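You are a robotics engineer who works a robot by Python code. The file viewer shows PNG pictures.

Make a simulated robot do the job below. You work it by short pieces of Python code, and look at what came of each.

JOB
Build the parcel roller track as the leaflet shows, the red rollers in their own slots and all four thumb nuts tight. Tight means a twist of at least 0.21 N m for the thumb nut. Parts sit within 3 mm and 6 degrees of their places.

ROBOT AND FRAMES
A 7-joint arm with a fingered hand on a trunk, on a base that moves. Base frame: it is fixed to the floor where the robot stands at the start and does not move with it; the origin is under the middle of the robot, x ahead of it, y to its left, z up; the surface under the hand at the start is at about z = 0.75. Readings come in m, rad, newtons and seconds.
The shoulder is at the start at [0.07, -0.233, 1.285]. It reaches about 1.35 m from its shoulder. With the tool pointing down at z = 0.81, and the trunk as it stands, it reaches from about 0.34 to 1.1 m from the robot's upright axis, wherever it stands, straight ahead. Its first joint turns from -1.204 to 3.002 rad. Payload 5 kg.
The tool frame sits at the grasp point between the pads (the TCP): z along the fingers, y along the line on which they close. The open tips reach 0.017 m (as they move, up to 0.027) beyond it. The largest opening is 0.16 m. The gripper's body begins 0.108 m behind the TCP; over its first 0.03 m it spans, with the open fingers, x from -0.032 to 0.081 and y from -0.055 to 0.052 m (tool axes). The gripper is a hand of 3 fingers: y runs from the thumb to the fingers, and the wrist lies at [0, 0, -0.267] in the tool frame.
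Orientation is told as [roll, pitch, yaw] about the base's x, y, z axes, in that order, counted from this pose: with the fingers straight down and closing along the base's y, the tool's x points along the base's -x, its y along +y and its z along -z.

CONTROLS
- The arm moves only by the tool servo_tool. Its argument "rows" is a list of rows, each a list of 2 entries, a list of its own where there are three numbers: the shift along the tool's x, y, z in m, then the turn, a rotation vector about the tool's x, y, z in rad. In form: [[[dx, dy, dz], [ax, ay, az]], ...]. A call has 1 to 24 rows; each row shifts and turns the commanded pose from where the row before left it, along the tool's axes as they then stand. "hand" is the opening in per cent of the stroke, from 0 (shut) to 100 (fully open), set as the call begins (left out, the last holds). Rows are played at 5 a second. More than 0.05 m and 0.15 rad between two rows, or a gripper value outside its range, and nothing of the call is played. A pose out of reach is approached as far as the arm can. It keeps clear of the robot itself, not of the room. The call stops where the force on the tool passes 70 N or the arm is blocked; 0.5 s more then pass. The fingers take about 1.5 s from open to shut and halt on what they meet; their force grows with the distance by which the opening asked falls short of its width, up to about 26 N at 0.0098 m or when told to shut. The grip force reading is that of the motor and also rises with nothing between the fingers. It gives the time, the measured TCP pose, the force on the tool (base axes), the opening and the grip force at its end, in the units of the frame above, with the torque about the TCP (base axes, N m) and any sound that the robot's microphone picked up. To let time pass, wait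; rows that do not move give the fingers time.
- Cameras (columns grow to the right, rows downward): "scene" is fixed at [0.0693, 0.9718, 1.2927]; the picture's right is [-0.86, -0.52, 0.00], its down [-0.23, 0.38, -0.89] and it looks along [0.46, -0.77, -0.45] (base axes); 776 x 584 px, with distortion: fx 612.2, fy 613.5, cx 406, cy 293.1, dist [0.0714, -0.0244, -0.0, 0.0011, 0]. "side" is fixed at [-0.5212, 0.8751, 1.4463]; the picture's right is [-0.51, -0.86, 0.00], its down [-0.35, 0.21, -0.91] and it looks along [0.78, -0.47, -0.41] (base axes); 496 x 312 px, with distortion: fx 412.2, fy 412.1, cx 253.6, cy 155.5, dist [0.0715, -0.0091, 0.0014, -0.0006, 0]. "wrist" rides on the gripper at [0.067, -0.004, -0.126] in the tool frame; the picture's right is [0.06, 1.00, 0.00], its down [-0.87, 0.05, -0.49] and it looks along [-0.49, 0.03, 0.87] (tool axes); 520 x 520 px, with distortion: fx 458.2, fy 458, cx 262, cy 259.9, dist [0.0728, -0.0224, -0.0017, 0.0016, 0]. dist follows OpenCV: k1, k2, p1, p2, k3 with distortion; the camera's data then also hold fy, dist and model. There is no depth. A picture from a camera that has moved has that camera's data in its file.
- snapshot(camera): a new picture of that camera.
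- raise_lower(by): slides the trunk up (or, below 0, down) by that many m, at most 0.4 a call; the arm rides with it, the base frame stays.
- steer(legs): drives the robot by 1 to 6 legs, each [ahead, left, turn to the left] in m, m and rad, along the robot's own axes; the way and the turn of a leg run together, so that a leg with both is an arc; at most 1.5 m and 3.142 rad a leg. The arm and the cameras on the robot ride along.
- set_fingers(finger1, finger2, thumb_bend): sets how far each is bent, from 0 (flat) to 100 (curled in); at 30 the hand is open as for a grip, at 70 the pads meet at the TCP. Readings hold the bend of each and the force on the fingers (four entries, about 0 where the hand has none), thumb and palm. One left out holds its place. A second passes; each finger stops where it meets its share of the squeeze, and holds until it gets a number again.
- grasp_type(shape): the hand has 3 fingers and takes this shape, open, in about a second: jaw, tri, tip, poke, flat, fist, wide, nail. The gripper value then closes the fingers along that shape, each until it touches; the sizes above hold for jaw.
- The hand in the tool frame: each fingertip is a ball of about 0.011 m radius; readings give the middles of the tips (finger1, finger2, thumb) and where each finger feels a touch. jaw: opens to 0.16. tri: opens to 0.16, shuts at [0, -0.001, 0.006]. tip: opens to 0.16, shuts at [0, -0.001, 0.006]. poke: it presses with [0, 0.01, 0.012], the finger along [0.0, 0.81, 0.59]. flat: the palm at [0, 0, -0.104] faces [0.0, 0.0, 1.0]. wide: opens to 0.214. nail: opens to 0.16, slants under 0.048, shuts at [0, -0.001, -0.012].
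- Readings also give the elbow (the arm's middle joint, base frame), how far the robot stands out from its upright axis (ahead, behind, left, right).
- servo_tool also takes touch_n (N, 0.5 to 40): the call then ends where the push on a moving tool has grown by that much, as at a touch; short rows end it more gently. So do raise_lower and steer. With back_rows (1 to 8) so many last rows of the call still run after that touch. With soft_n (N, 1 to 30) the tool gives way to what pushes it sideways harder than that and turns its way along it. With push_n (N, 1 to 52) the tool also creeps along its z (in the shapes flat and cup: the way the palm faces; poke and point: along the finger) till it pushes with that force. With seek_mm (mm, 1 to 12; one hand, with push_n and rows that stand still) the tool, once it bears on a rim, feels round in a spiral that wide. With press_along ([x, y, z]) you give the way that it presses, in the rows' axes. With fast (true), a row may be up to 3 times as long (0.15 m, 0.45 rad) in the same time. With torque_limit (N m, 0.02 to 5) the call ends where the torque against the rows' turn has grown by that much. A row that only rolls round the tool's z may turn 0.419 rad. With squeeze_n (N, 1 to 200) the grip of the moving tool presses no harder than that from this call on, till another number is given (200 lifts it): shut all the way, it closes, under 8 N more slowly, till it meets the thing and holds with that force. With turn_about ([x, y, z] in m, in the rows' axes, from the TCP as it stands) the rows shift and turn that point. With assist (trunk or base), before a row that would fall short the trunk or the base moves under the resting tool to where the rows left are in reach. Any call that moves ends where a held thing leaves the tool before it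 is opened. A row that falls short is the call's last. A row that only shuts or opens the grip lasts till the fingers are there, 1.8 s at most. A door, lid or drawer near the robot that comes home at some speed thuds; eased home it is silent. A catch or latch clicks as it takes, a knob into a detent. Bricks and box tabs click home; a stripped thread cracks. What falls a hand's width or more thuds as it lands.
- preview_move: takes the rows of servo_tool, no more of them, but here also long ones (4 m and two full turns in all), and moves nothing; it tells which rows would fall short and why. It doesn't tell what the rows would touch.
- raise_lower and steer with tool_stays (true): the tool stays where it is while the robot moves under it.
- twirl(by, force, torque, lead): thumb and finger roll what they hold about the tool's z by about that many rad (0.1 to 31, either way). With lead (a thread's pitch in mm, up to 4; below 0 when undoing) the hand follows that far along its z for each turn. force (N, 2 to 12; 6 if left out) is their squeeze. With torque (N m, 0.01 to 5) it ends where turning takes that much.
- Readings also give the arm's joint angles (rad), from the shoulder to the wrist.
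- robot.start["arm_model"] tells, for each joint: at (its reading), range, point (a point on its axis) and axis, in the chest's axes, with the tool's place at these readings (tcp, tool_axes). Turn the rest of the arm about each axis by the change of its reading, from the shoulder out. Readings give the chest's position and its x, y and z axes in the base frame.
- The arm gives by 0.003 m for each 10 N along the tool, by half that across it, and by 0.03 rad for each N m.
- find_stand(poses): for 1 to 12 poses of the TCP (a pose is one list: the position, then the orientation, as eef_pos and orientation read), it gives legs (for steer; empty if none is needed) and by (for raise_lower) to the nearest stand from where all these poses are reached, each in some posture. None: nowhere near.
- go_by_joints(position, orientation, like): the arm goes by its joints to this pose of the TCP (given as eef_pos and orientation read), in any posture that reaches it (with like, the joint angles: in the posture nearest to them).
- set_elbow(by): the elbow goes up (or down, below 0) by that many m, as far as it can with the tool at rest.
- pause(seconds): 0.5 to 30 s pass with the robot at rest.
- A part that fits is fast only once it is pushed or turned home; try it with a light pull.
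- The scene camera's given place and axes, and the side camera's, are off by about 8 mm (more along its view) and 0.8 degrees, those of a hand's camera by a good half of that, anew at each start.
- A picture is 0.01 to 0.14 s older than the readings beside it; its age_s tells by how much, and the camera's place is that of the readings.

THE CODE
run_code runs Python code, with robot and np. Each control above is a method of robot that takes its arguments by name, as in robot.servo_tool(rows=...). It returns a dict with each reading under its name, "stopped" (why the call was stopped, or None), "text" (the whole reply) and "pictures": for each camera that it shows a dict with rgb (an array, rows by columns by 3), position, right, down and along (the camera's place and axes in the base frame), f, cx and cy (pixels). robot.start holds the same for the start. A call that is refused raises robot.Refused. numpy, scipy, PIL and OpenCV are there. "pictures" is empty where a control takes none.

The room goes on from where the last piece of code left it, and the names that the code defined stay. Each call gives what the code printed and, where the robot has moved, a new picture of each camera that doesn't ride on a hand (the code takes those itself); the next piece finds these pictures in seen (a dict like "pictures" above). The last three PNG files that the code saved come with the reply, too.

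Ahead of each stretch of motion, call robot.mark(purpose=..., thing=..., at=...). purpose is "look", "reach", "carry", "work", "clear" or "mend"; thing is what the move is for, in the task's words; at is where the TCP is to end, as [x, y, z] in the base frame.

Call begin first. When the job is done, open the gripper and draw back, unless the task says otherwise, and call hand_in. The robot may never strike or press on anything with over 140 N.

Request:
begin()

```text
The code runs in /workdir/runs/start0.
clock: 0.0
eef_pos: [0.2958, 0.3796, 1.0966]
orientation: [0.0, 0.002, 0.0]
ft_force: [0.3, 1.0, 0.4]
wrist_torque: [0.02, 0.0, 0.03]
width: 0.1599
gripper_force: 0.0
shape: jaw
bend: [30.0, 30.0, 30.0]
finger forces: [0.0, 0.0, 0.0, 0.0, 0.0, 0.0]
fingertips: [[0.0147, 0.0899, 0.0065], [-0.0152, 0.0898, 0.0067], [0.0007, -0.0925, 0.0043]]
joint angles: [1.969, -0.405, -1.396, 1.899, -1.461, 0.346, 2.356]
elbow: [0.5291, 0.019, 1.4855]
trunk travel left (down, up): [-0.675, 0.265]
robot x, y, heading: [-0.0005, -0.0026, -0.004]
stands out: [0.634, 0.28, 0.482, 0.323]
chest position: [0.0043, 0.0002, 1.285]
chest axes: [[1.0, 0.0, -0.0034], [0.0, 1.0, -0.0005], [0.0034, 0.0005, 1.0]]
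at 0 s; pictures: scene, side
```

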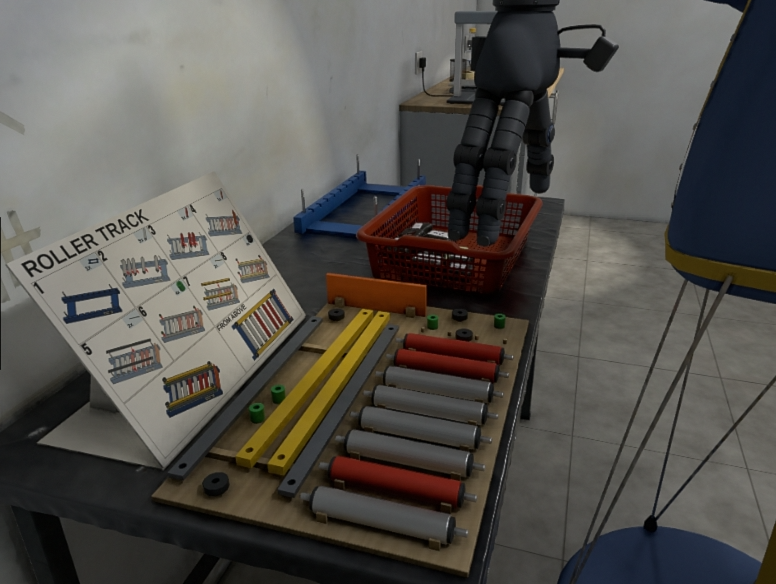

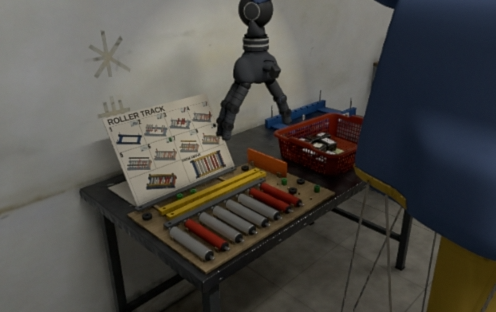

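```python
import numpy as np, cv2, json
from PIL import Image
print(robot.start.keys())
for k,v in robot.start.items():
    if k not in ('pictures',): print(k, v if k!='text' else '')
for c,p in robot.start['pictures'].items():
    print(c,{k:(v if k!='rgb' else v.shape) for k,v in p.items()})
r=robot.snapshot(camera='wrist')
print(r.keys())
p=r['pictures']['wrist']; print({k:(v if k!='rgb' else v.shape) for k,v in p.items()})
Image.fromarray(p['rgb']).resize((1040,1040),Image.LANCZOS).save('w0.png')
s=robot.start['pictures']['scene']['rgb']
Image.fromarray(s[160:480,0:320]).resize((1280,1280),Image.LANCZOS).save('leaf.png')
Image.fromarray(s[260:584,140:560]).resize((1260,972),Image.LANCZOS).save('tray.png')
```

```text
dict_keys(['stopped', 'text', 'clock', 'eef_pos', 'orientation', 'ft_force', 'wrist_torque', 'width', 'gripper_force', 'shape', 'bend', 'finger forces', 'fingertips', 'joint angles', 'elbow', 'trunk travel left (down, up)', 'robot x, y, heading', 'stands out', 'chest position', 'chest axes', 'pictures', 'arm_model'])
stopped None
text 
clock 0.0
eef_pos [0.2958, 0.3796, 1.0966]
orientation [0.0, 0.002, 0.0]
ft_force [0.3, 1.0, 0.4]
wrist_torque [0.02, 0.0, 0.03]
width 0.1599
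gripper_force 0.0
shape jaw
bend [30.0, 30.0, 30.0]
finger forces [0.0, 0.0, 0.0, 0.0, 0.0, 0.0]
fingertips [[0.0147, 0.0899, 0.0065], [-0.0152, 0.0898, 0.0067], [0.0007, -0.0925, 0.0043]]
joint angles [1.969, -0.405, -1.396, 1.899, -1.461, 0.346, 2.356]
elbow [0.5291, 0.019, 1.4855]
trunk travel left (down, up) [-0.675, 0.265]
robot x, y, heading [-0.0005, -0.0026, -0.004]
stands out [0.634, 0.28, 0.482, 0.323]
chest position [0.0043, 0.0002, 1.285]
chest axes [[1.0, 0.0, -0.0034], [0.0, 1.0, -0.0005], [0.0034, 0.0005, 1.0]]
arm_model {'at': [1.96803, -0.40474, -1.39557, 1.89962, -1.46102, 0.3454, 2.35567], 'range': [[-1.15192, 2.96706], [-0.40143, 2.56563], [-2.56563, 2.56563], [0.03491, 2.51327], [-1.46608, 1.46608], [-2.00713, 2.00713], [-3.00197, 3.00197]], 'point': [[0.0657, -0.1459, 0.0007], [0.0657, -0.2339, 0.0006], [0.2083, -0.1675, 0.0611], [0.525, 0.0213, 0.2024], [0.2634, 0.3558, 0.1702], [0.2865, 0.3784, 0.0816], [0.2868, 0.3784, 0.0266]], 'axis': [[0.0, -1.0, -0.0005], [0.39, 0.0005, -0.9208], [0.8464, 0.3936, 0.3587], [-0.3208, -0.1608, 0.9334], [0.6638, 0.6649, 0.3426], [-0.7068, 0.7074, -0.0036], [0.0056, 0.0005, -1.0]], 'slides': [False, False, False, False, False, False, False], 'tcp': [0.2879, 0.3785, -0.1851], 'tool_axes': [[-1.0, 0.0, -0.0056], [0.0, 1.0, 0.0005], [0.0056, 0.0005, -1.0]]}
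scene {'position': array([0.0693, 0.9718, 1.2927]), 'right': array([-0.8567, -0.5157,  0.    ]), 'down': array([-0.231 ,  0.3838, -0.894 ]), 'along': array([ 0.4611, -0.766 , -0.448 ]), 'f': 612.2, 'cx': 406.0, 'cy': 293.1, 'fy': 613.5, 'dist': array([ 0.0714, -0.0244, -0.    ,  0.0011,  0.    ]), 'model': 'radial', 'age_s': 0.036, 'rgb': (584, 776, 3)}
wrist {'position': array([0.2273, 0.3762, 1.2231]), 'right': array([-6.220e-02,  9.981e-01, -6.000e-04]), 'down': array([0.8689, 0.0544, 0.492 ]), 'along': array([ 0.491 ,  0.0302, -0.8706]), 'f': 458.2, 'cx': 262.0, 'cy': 259.9, 'fy': 458.0, 'dist': array([ 0.0728, -0.0224, -0.0017,  0.0016,  0.    ]), 'model': 'radial', 'age_s': 0.029, 'rgb': (520, 520, 3)}
side {'position': array([-0.5212,  0.8751,  1.4463]), 'right': array([-0.5133, -0.8582,  0.    ]), 'down': array([-0.3485,  0.2085, -0.9138]), 'along': array([ 0.7842, -0.4691, -0.4061]), 'f': 412.2, 'cx': 253.6, 'cy': 155.5, 'fy': 412.1, 'dist': array([ 0.0715, -0.0091,  0.0014, -0.0006,  0.    ]), 'model': 'radial', 'age_s': 0.028, 'rgb': (312, 496, 3)}
dict_keys(['stopped', 'text', 'taken', 'pictures'])
{'position': array([0.2273, 0.3762, 1.2231]), 'right': array([-6.220e-02,  9.981e-01, -6.000e-04]), 'down': array([0.8689, 0.0544, 0.492 ]), 'along': array([ 0.491 ,  0.0302, -0.8706]), 'f': 458.2, 'cx': 262.0, 'cy': 259.9, 'fy': 458.0, 'dist': array([ 0.0728, -0.0224, -0.0017,  0.0016,  0.    ]), 'model': 'radial', 'age_s': 0.029, 'rgb': (520, 520, 3)}
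at 0 s; pictures: w0.png, leaf.png, tray.png
```

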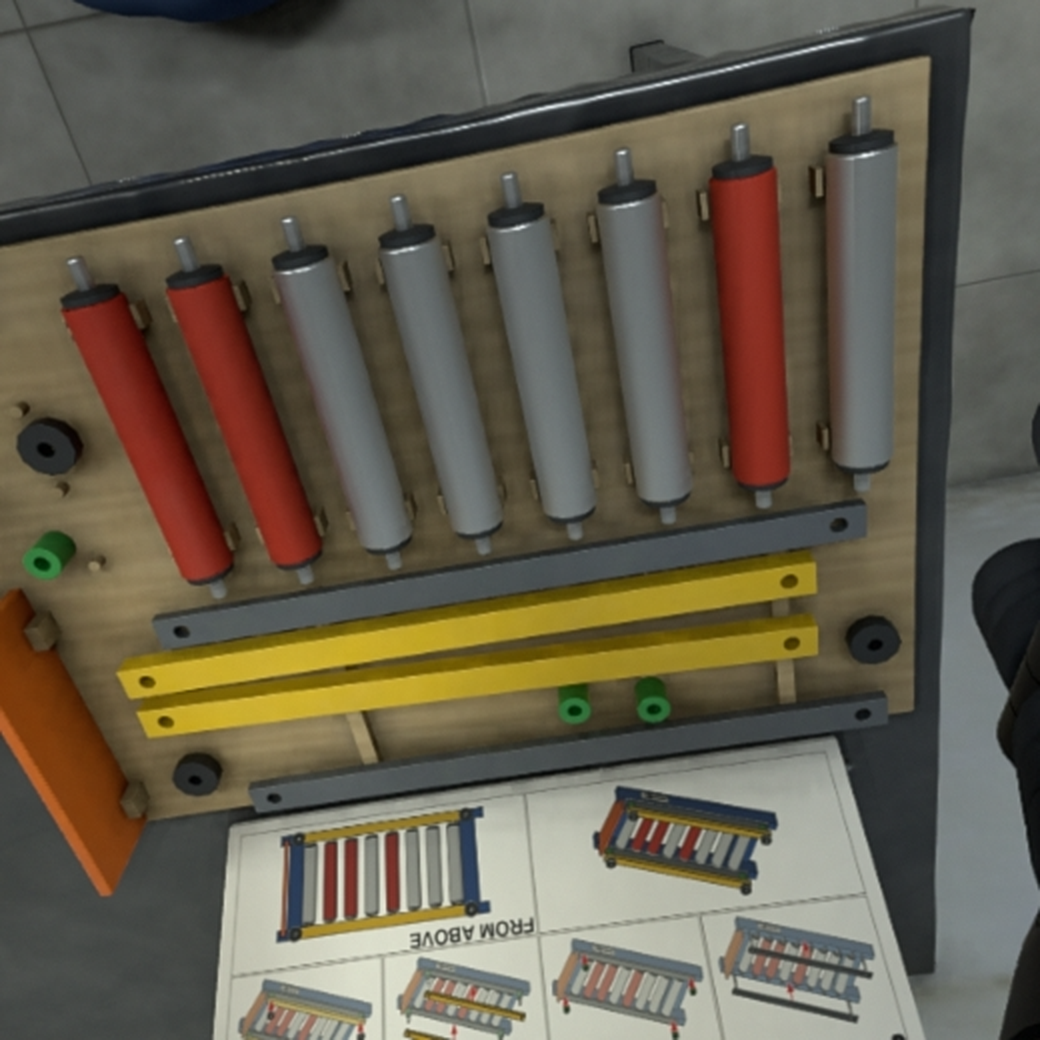

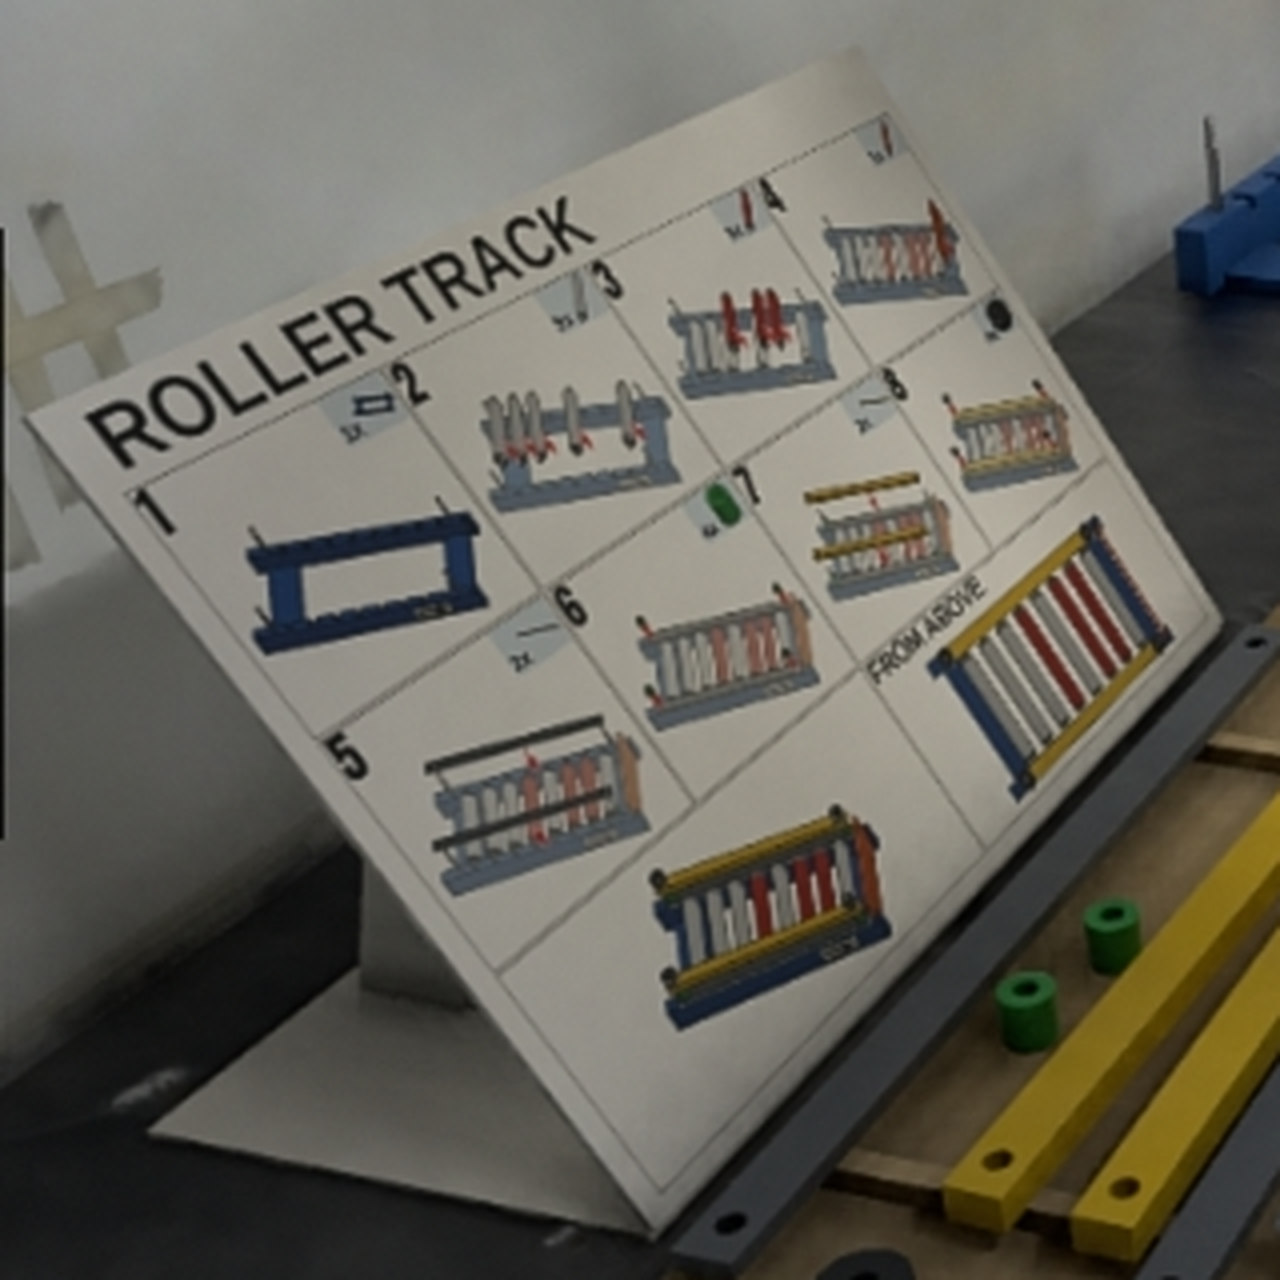

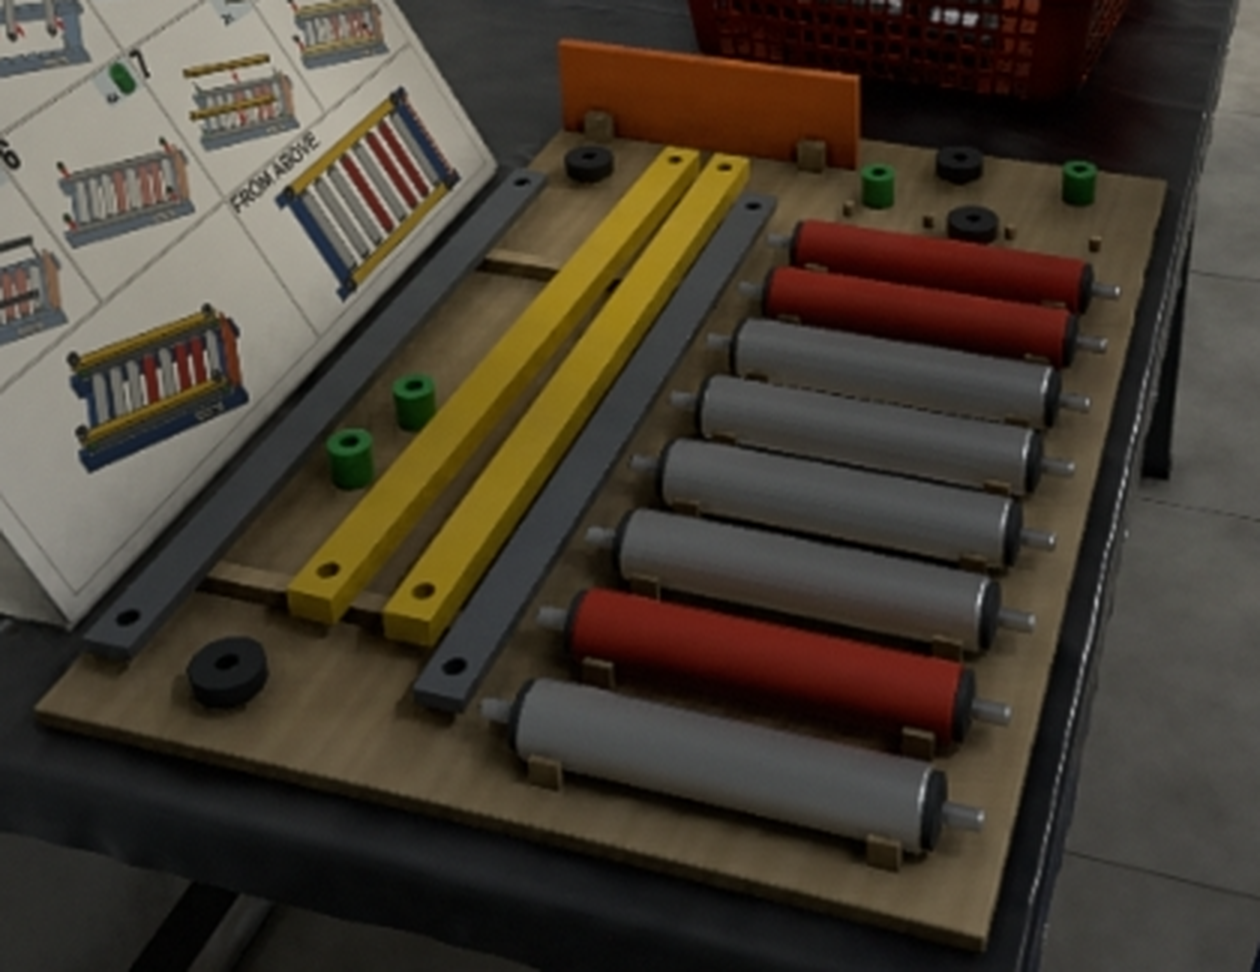

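```python
def snap(cam,n=1):
    ps=[robot.snapshot(camera=cam)['pictures'][cam] for _ in range(n)]
    p=dict(ps[0]); p['rgb']=np.mean([q['rgb'].astype(float) for q in ps],0).round().astype(np.uint8)
    return p
def KD(p):
    return np.array([[p['f'],0,p['cx']],[0,p['fy'],p['cy']],[0,0,1.]]),np.array(p['dist'],float)
def Rc(p): return np.array([p['right'],p['down'],p['along']],float)
def ray(p,uv):
    K,D=KD(p); uv=np.array(uv,float).reshape(-1,1,2)
    n=cv2.undistortPoints(uv,K,D).reshape(-1,2)
    d=np.c_[n,np.ones(len(n))]@Rc(p)
    return d/np.linalg.norm(d,axis=1,keepdims=True)
def onz(p,uv,z):
    d=ray(p,uv); o=np.array(p['position'])
    return np.squeeze(o+d*((z-o[2])/d[:,2])[:,None])
def proj(p,X):
    K,D=KD(p); X=np.array(X,float).reshape(-1,3)
    c=(X-np.array(p['position']))@Rc(p).T
    return np.squeeze(cv2.projectPoints(c,np.zeros(3),np.zeros(3),K,D)[0])
def tri(obs):
    A=np.zeros((3,3));b=np.zeros(3)
    for p,uv in obs:
        d=ray(p,uv)[0];M=np.eye(3)-np.outer(d,d);A+=M;b+=M@np.array(p['position'])
    X=np.linalg.solve(A,b)
    return X,[np.round(proj(p,X)-np.array(uv),1) for p,uv in obs]
def crop(p,x0,y0,x1,y1,k,name,gain=1.0,grid=0,pts=None):
    im=p['rgb'] if isinstance(p,dict) else p
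    c=np.clip(255*(im[y0:y1,x0:x1]/255.)**(1/gain),0,255).astype(np.uint8)
    c=cv2.resize(c,None,fx=k,fy=k,interpolation=cv2.INTER_CUBIC)
    if grid:
        for x in range((x0//grid+1)*grid,x1,grid):
            X=int((x-x0+.5)*k); cv2.line(c,(X,0),(X,10),(0,255,255),1); cv2.putText(c,str(x),(X-12,22),0,0.4,(0,255,255),1)
        for y in range((y0//grid+1)*grid,y1,grid):
            Y=int((y-y0+.5)*k); cv2.line(c,(0,Y),(10,Y),(0,255,255),1); cv2.putText(c,str(y),(12,Y+4),0,0.4,(0,255,255),1)
    if pts is not None:
        for u,v in np.array(pts).reshape(-1,2):
            cv2.drawMarker(c,(int(round((u-x0+.5)*k-.5)),int(round((v-y0+.5)*k-.5))),(255,0,255),cv2.MARKER_CROSS,9,1)
    Image.fromarray(c).save(name); return c
np.set_printoptions(precision=4,suppress=True,linewidth=150)
S0=snap('scene',8); D0=snap('side',8); W0=snap('wrist',8)
crop(S0,280,140,460,260,7,'a.png',1.4,10)
crop(D0,250,80,380,180,9,'b.png',1.4,10)
c=crop(W0,100,370,470,520,4,'c.png',1.0)
Image.fromarray(c[::-1,::-1]).save('c.png')
```

```text
at 0 s; pictures: a.png, b.png, c.png
```

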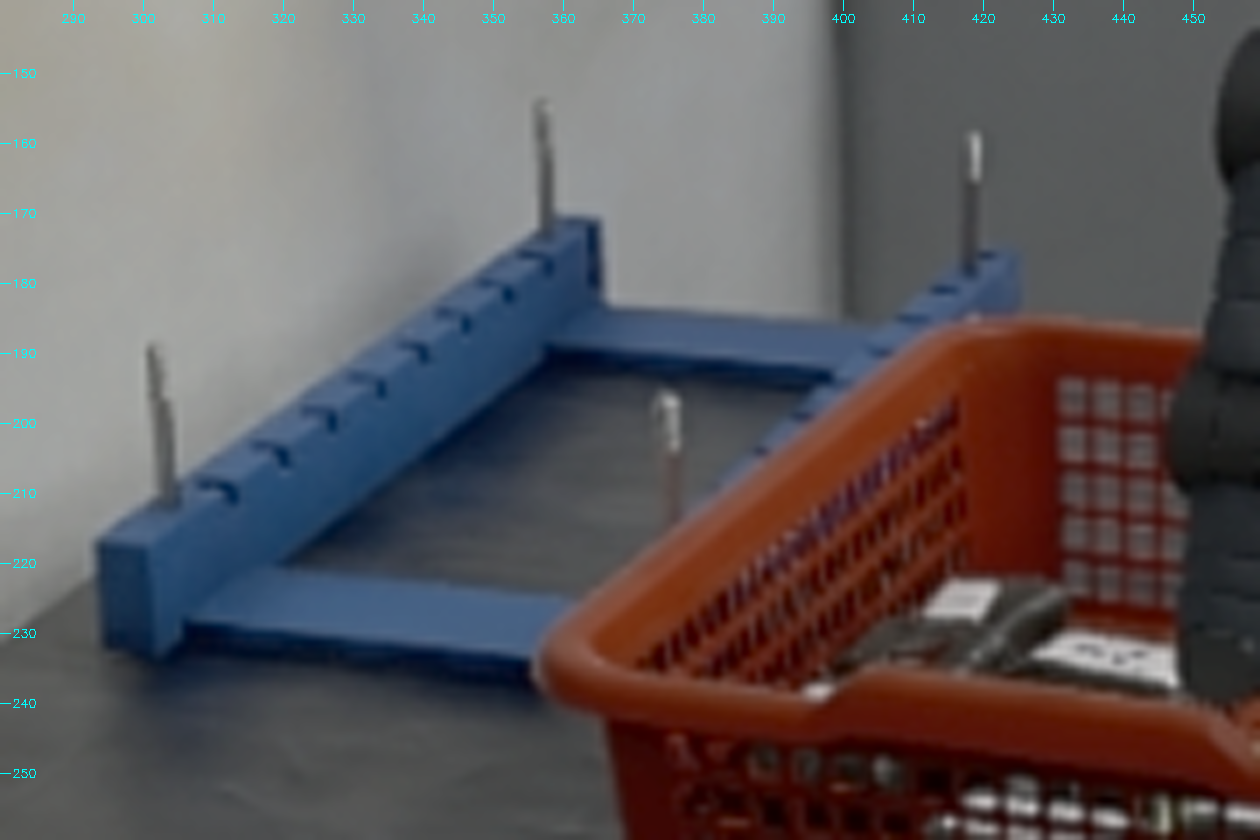

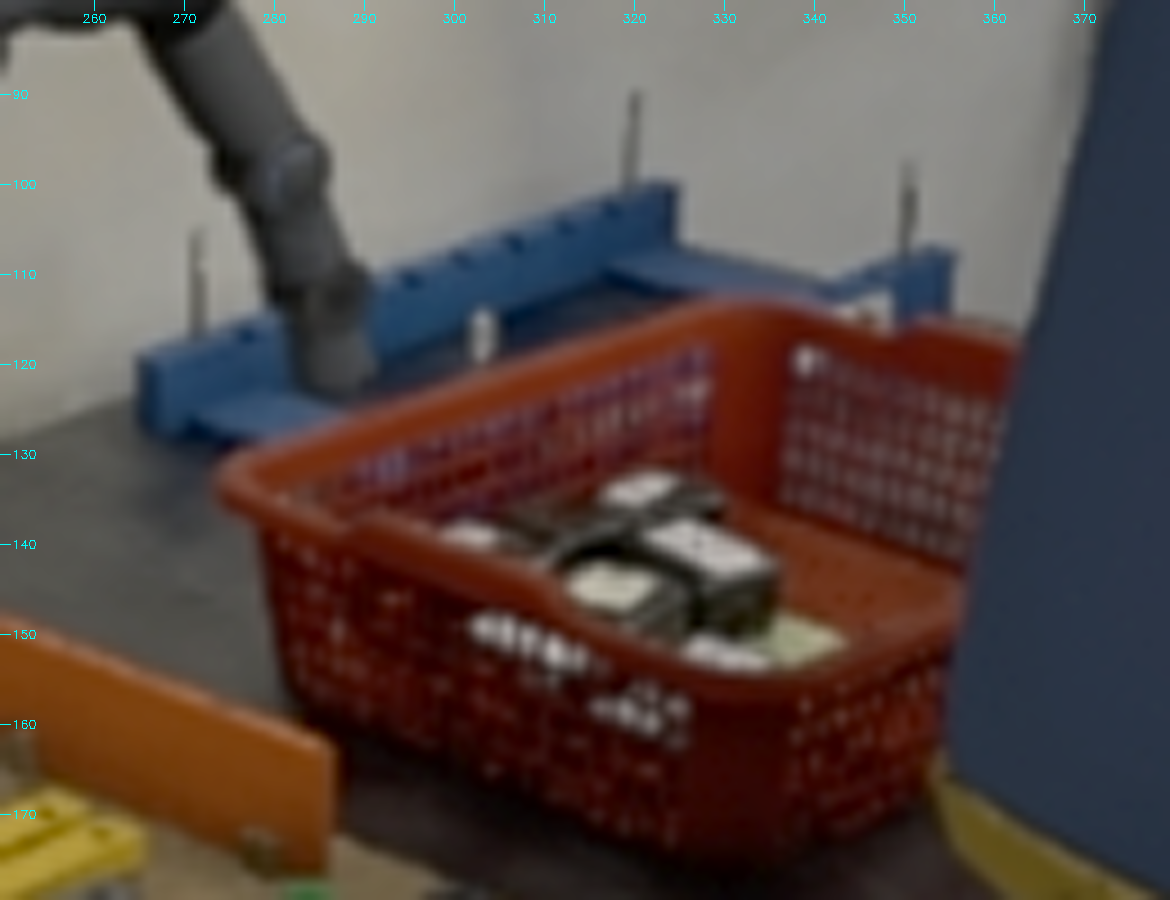

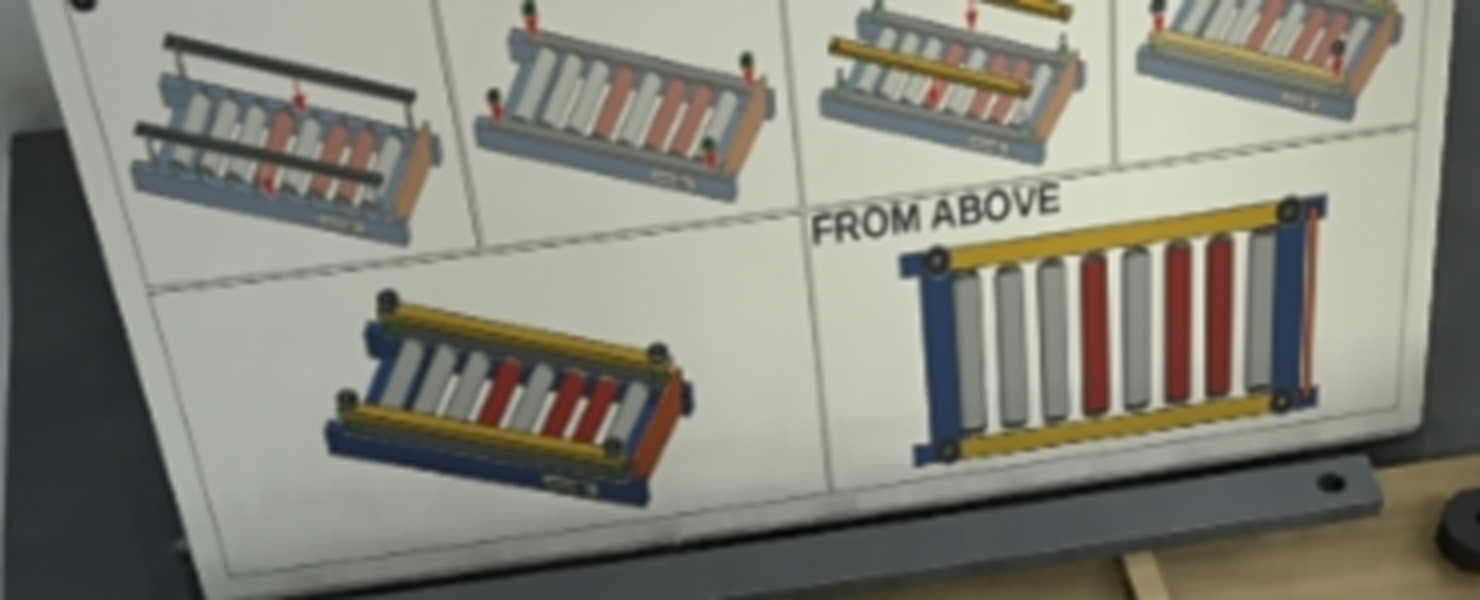

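```python
crop(W0,0,0,260,260,5,'a.png',1.2,20)
crop(W0,260,0,520,260,5,'b.png',1.2,20)
crop(W0,0,220,280,460,5,'c.png',1.2,20)
```

```text
at 0 s; pictures: a.png, b.png, c.png
```

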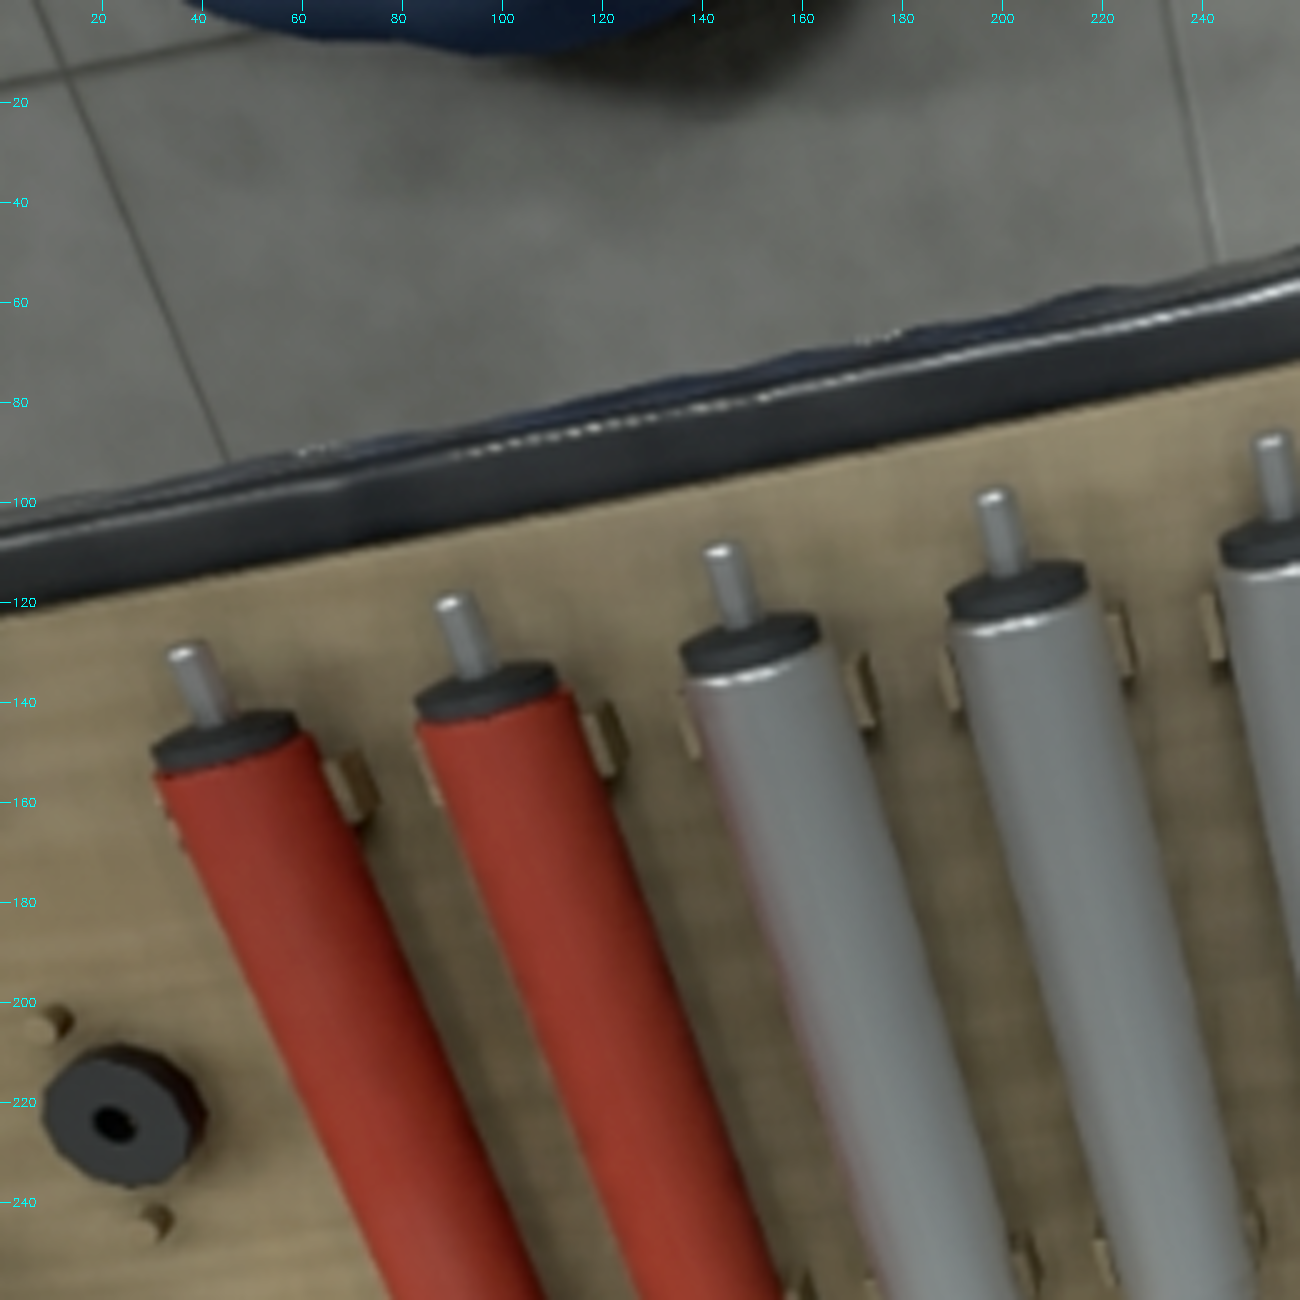

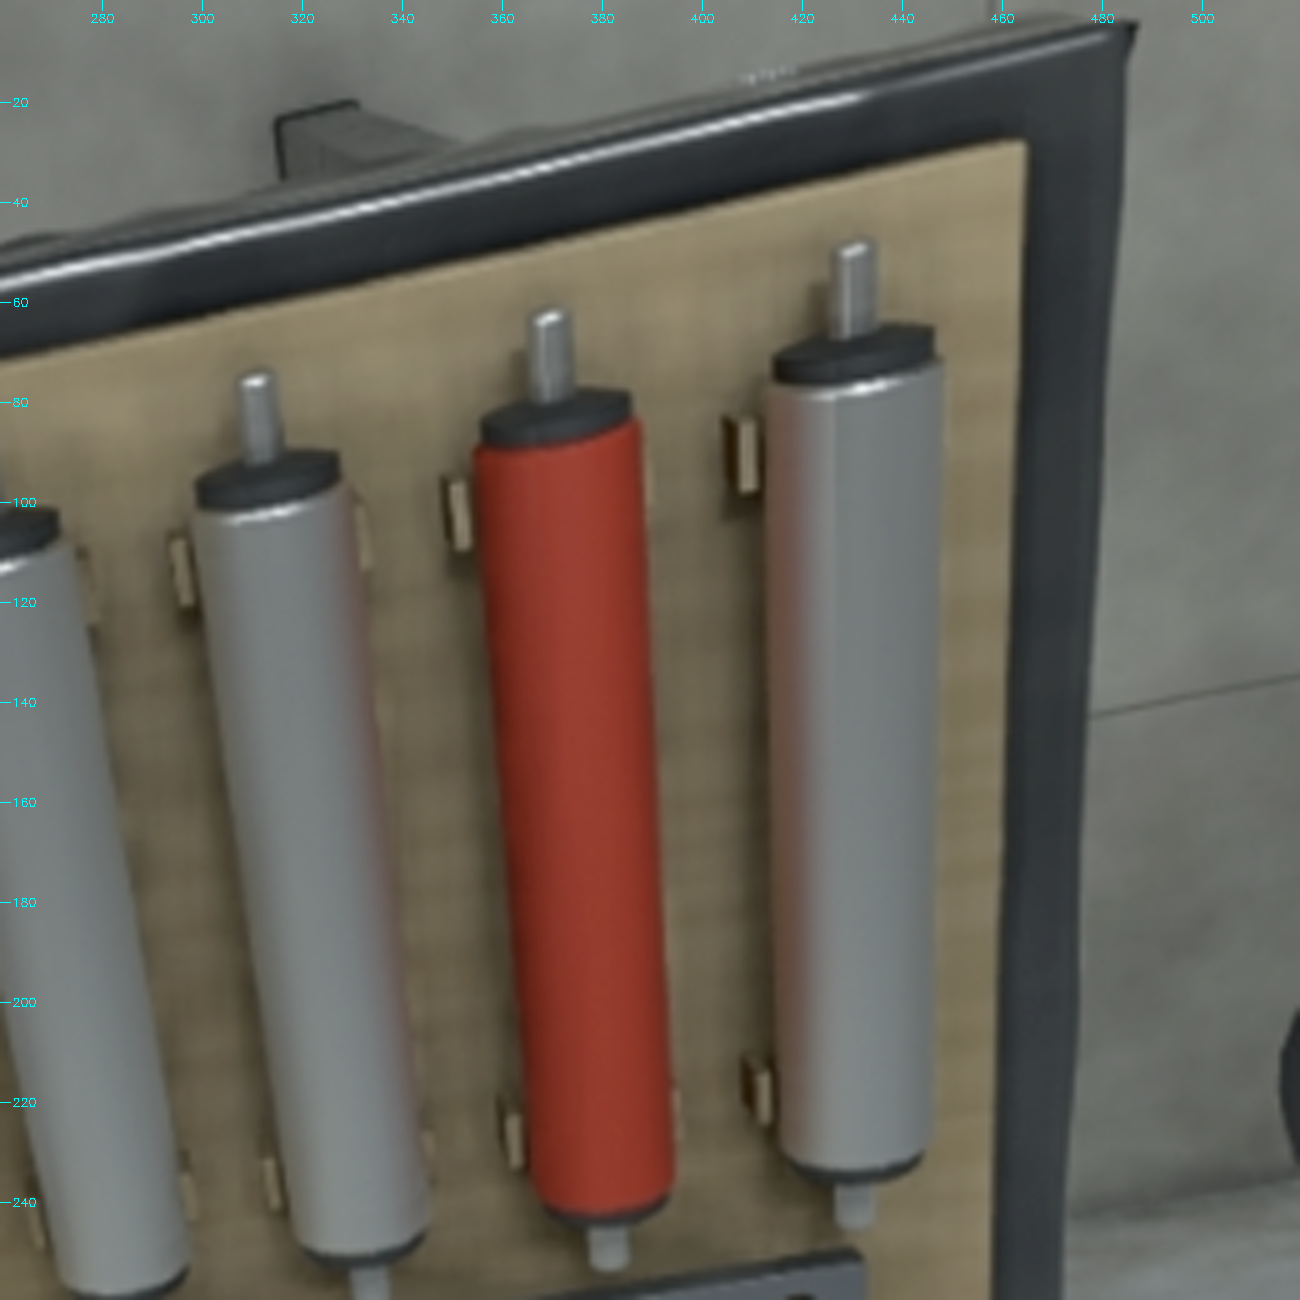

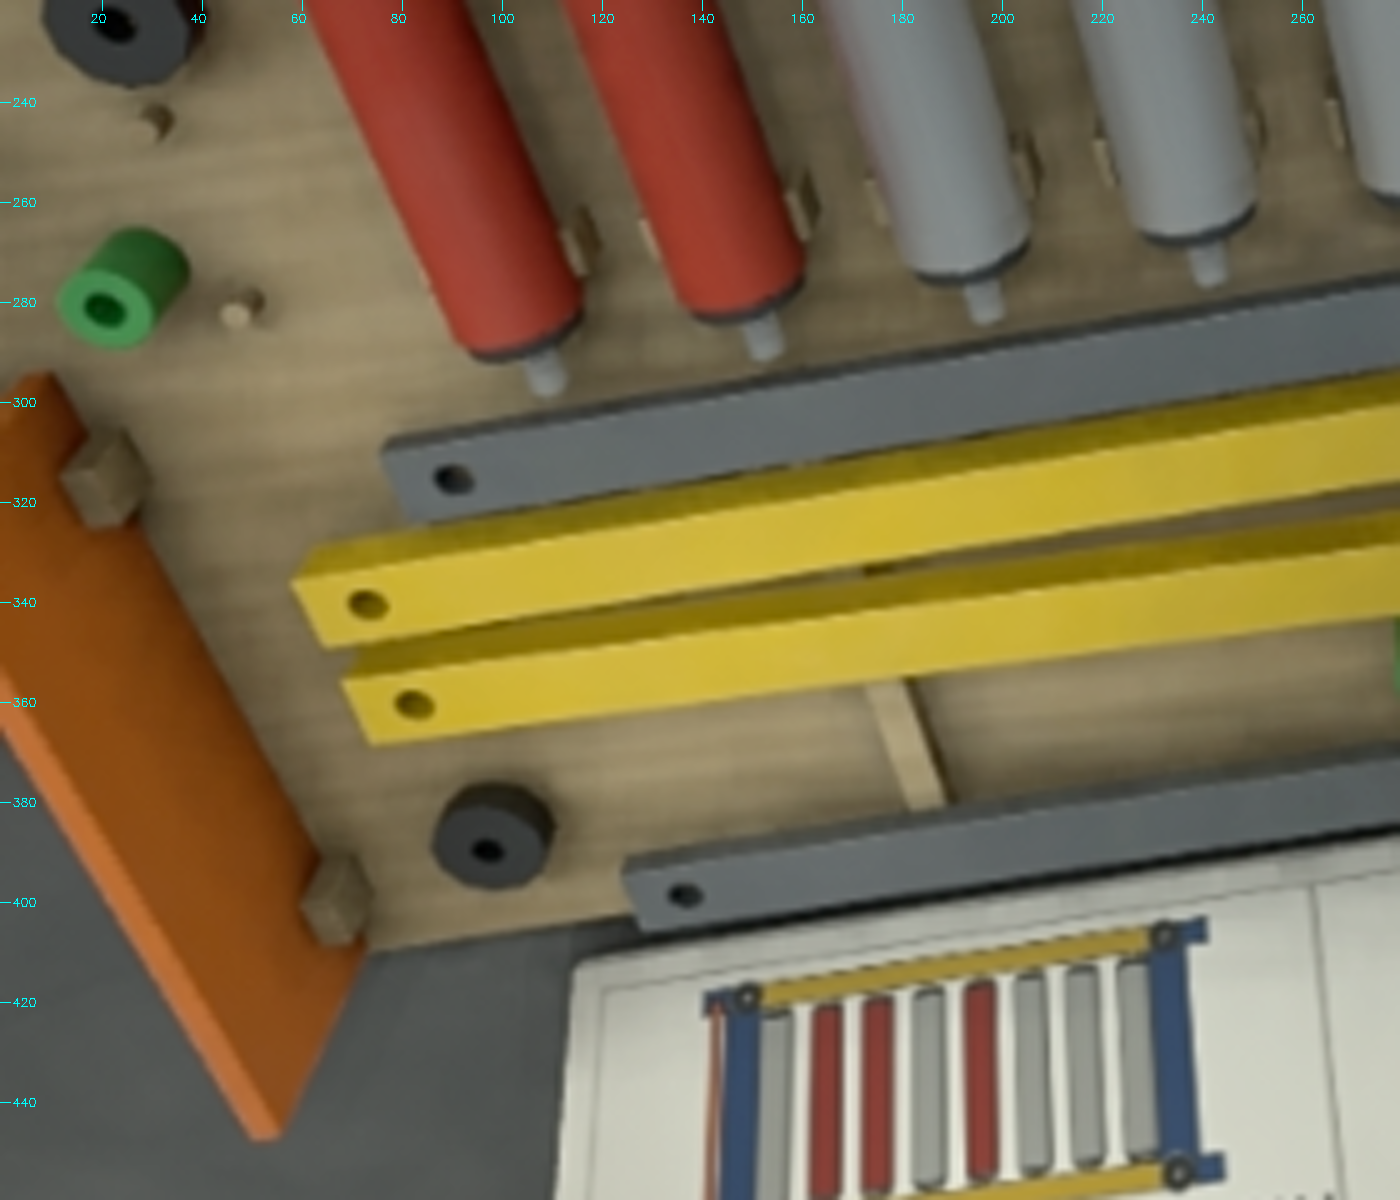

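```python
crop(S0,300,260,540,430,6,'a.png',1.4,10)
crop(S0,140,370,500,584,4,'b.png',1.4,20)
crop(D0,120,130,350,290,6,'c.png',1.4,10)
```

```text
at 0 s; pictures: a.png, b.png, c.png
```

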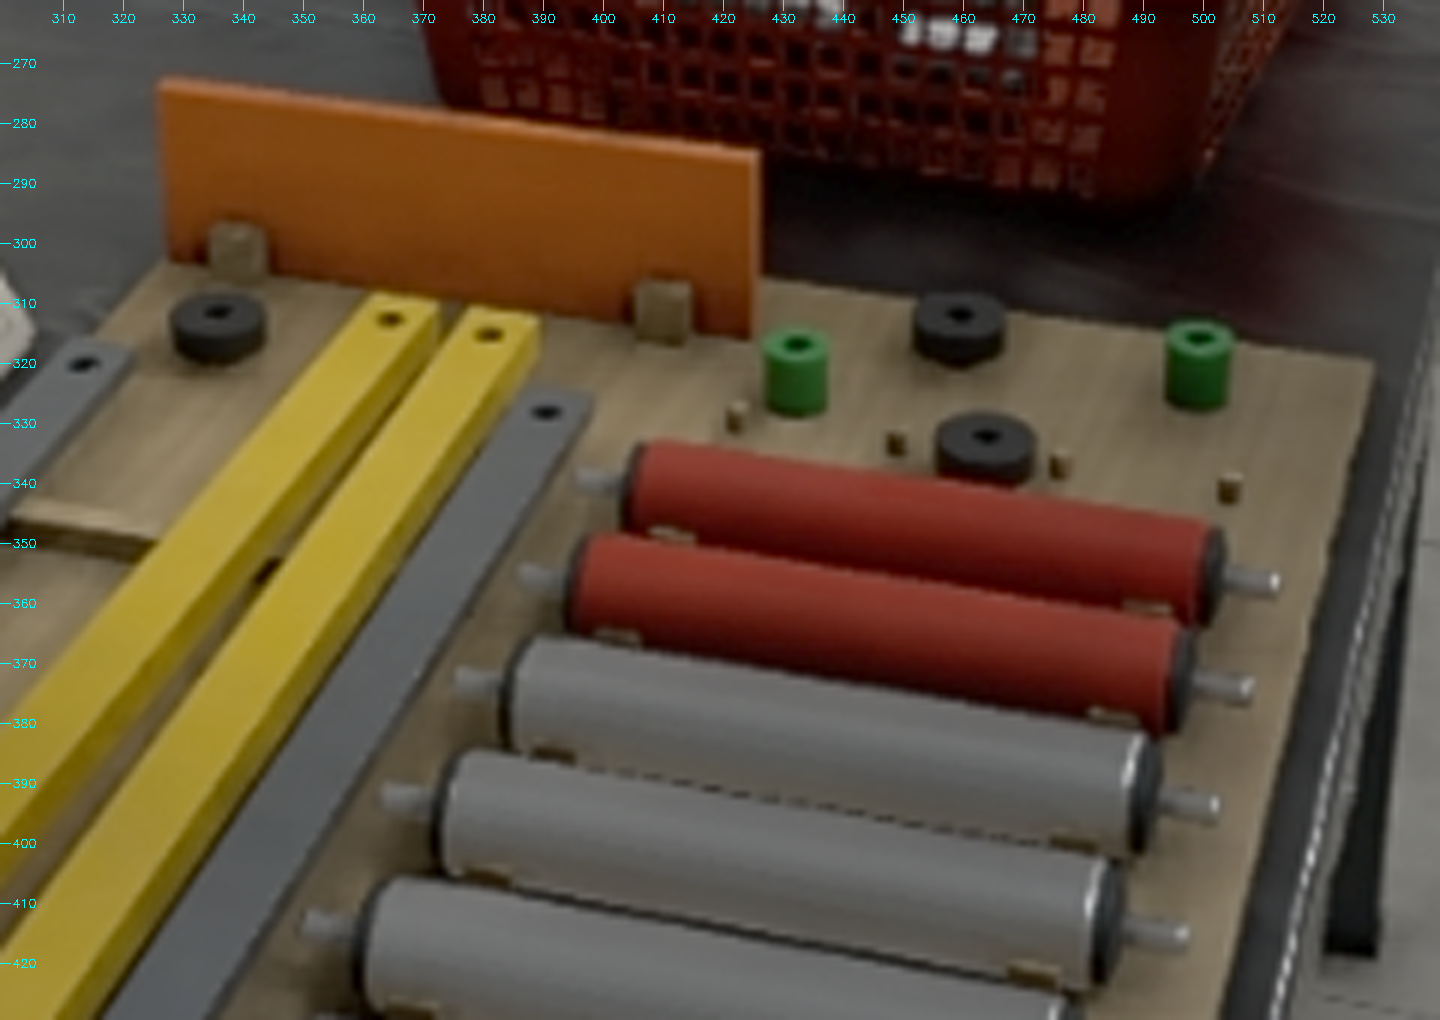

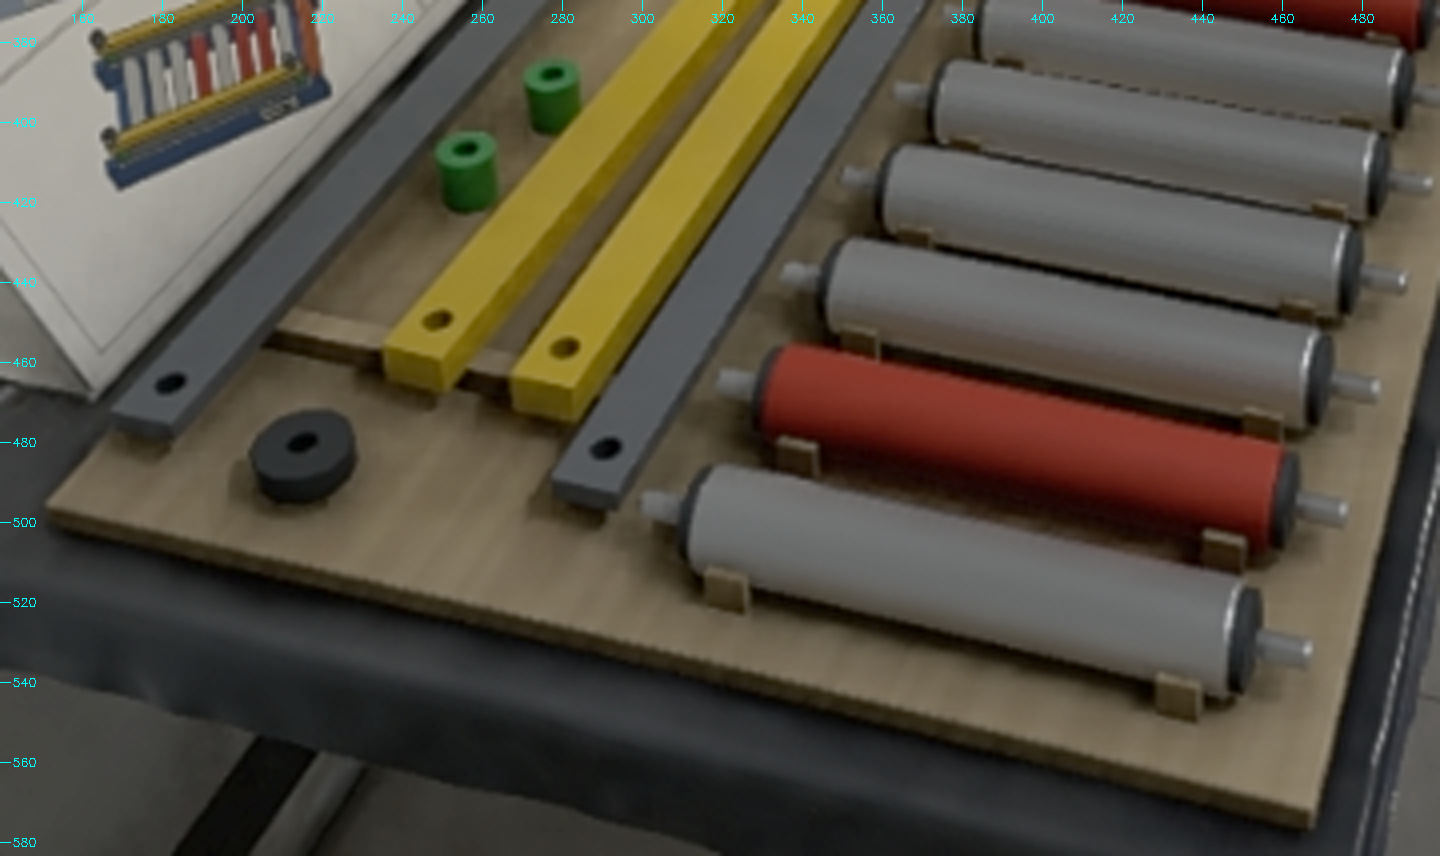

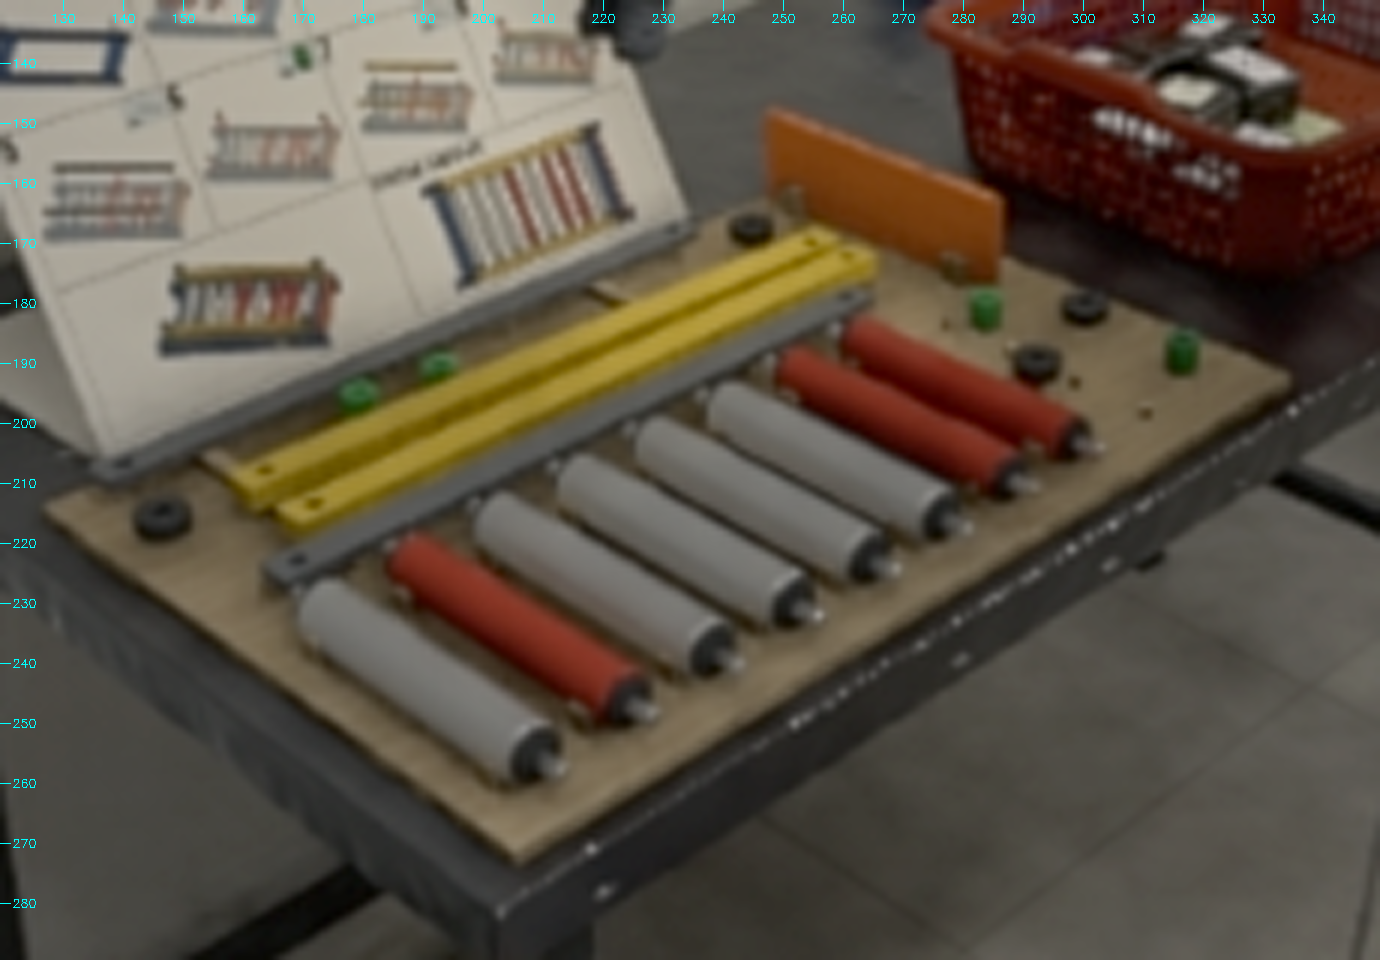

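```python
crop(W0,260,220,520,400,5,'a.png',1.2,20)
# leaflet rectified from the scene camera
src=np.float32([[7,263],[213,172],[305,315],[163,468]])
H=cv2.getPerspectiveTransform(src,np.float32([[0,0],[1500,0],[1500,1060],[0,1060]]))
Image.fromarray(cv2.warpPerspective(S0['rgb'],H,(1500,1060),flags=cv2.INTER_CUBIC)).save('b.png')
```

```text
at 0 s; pictures: a.png, b.png
```

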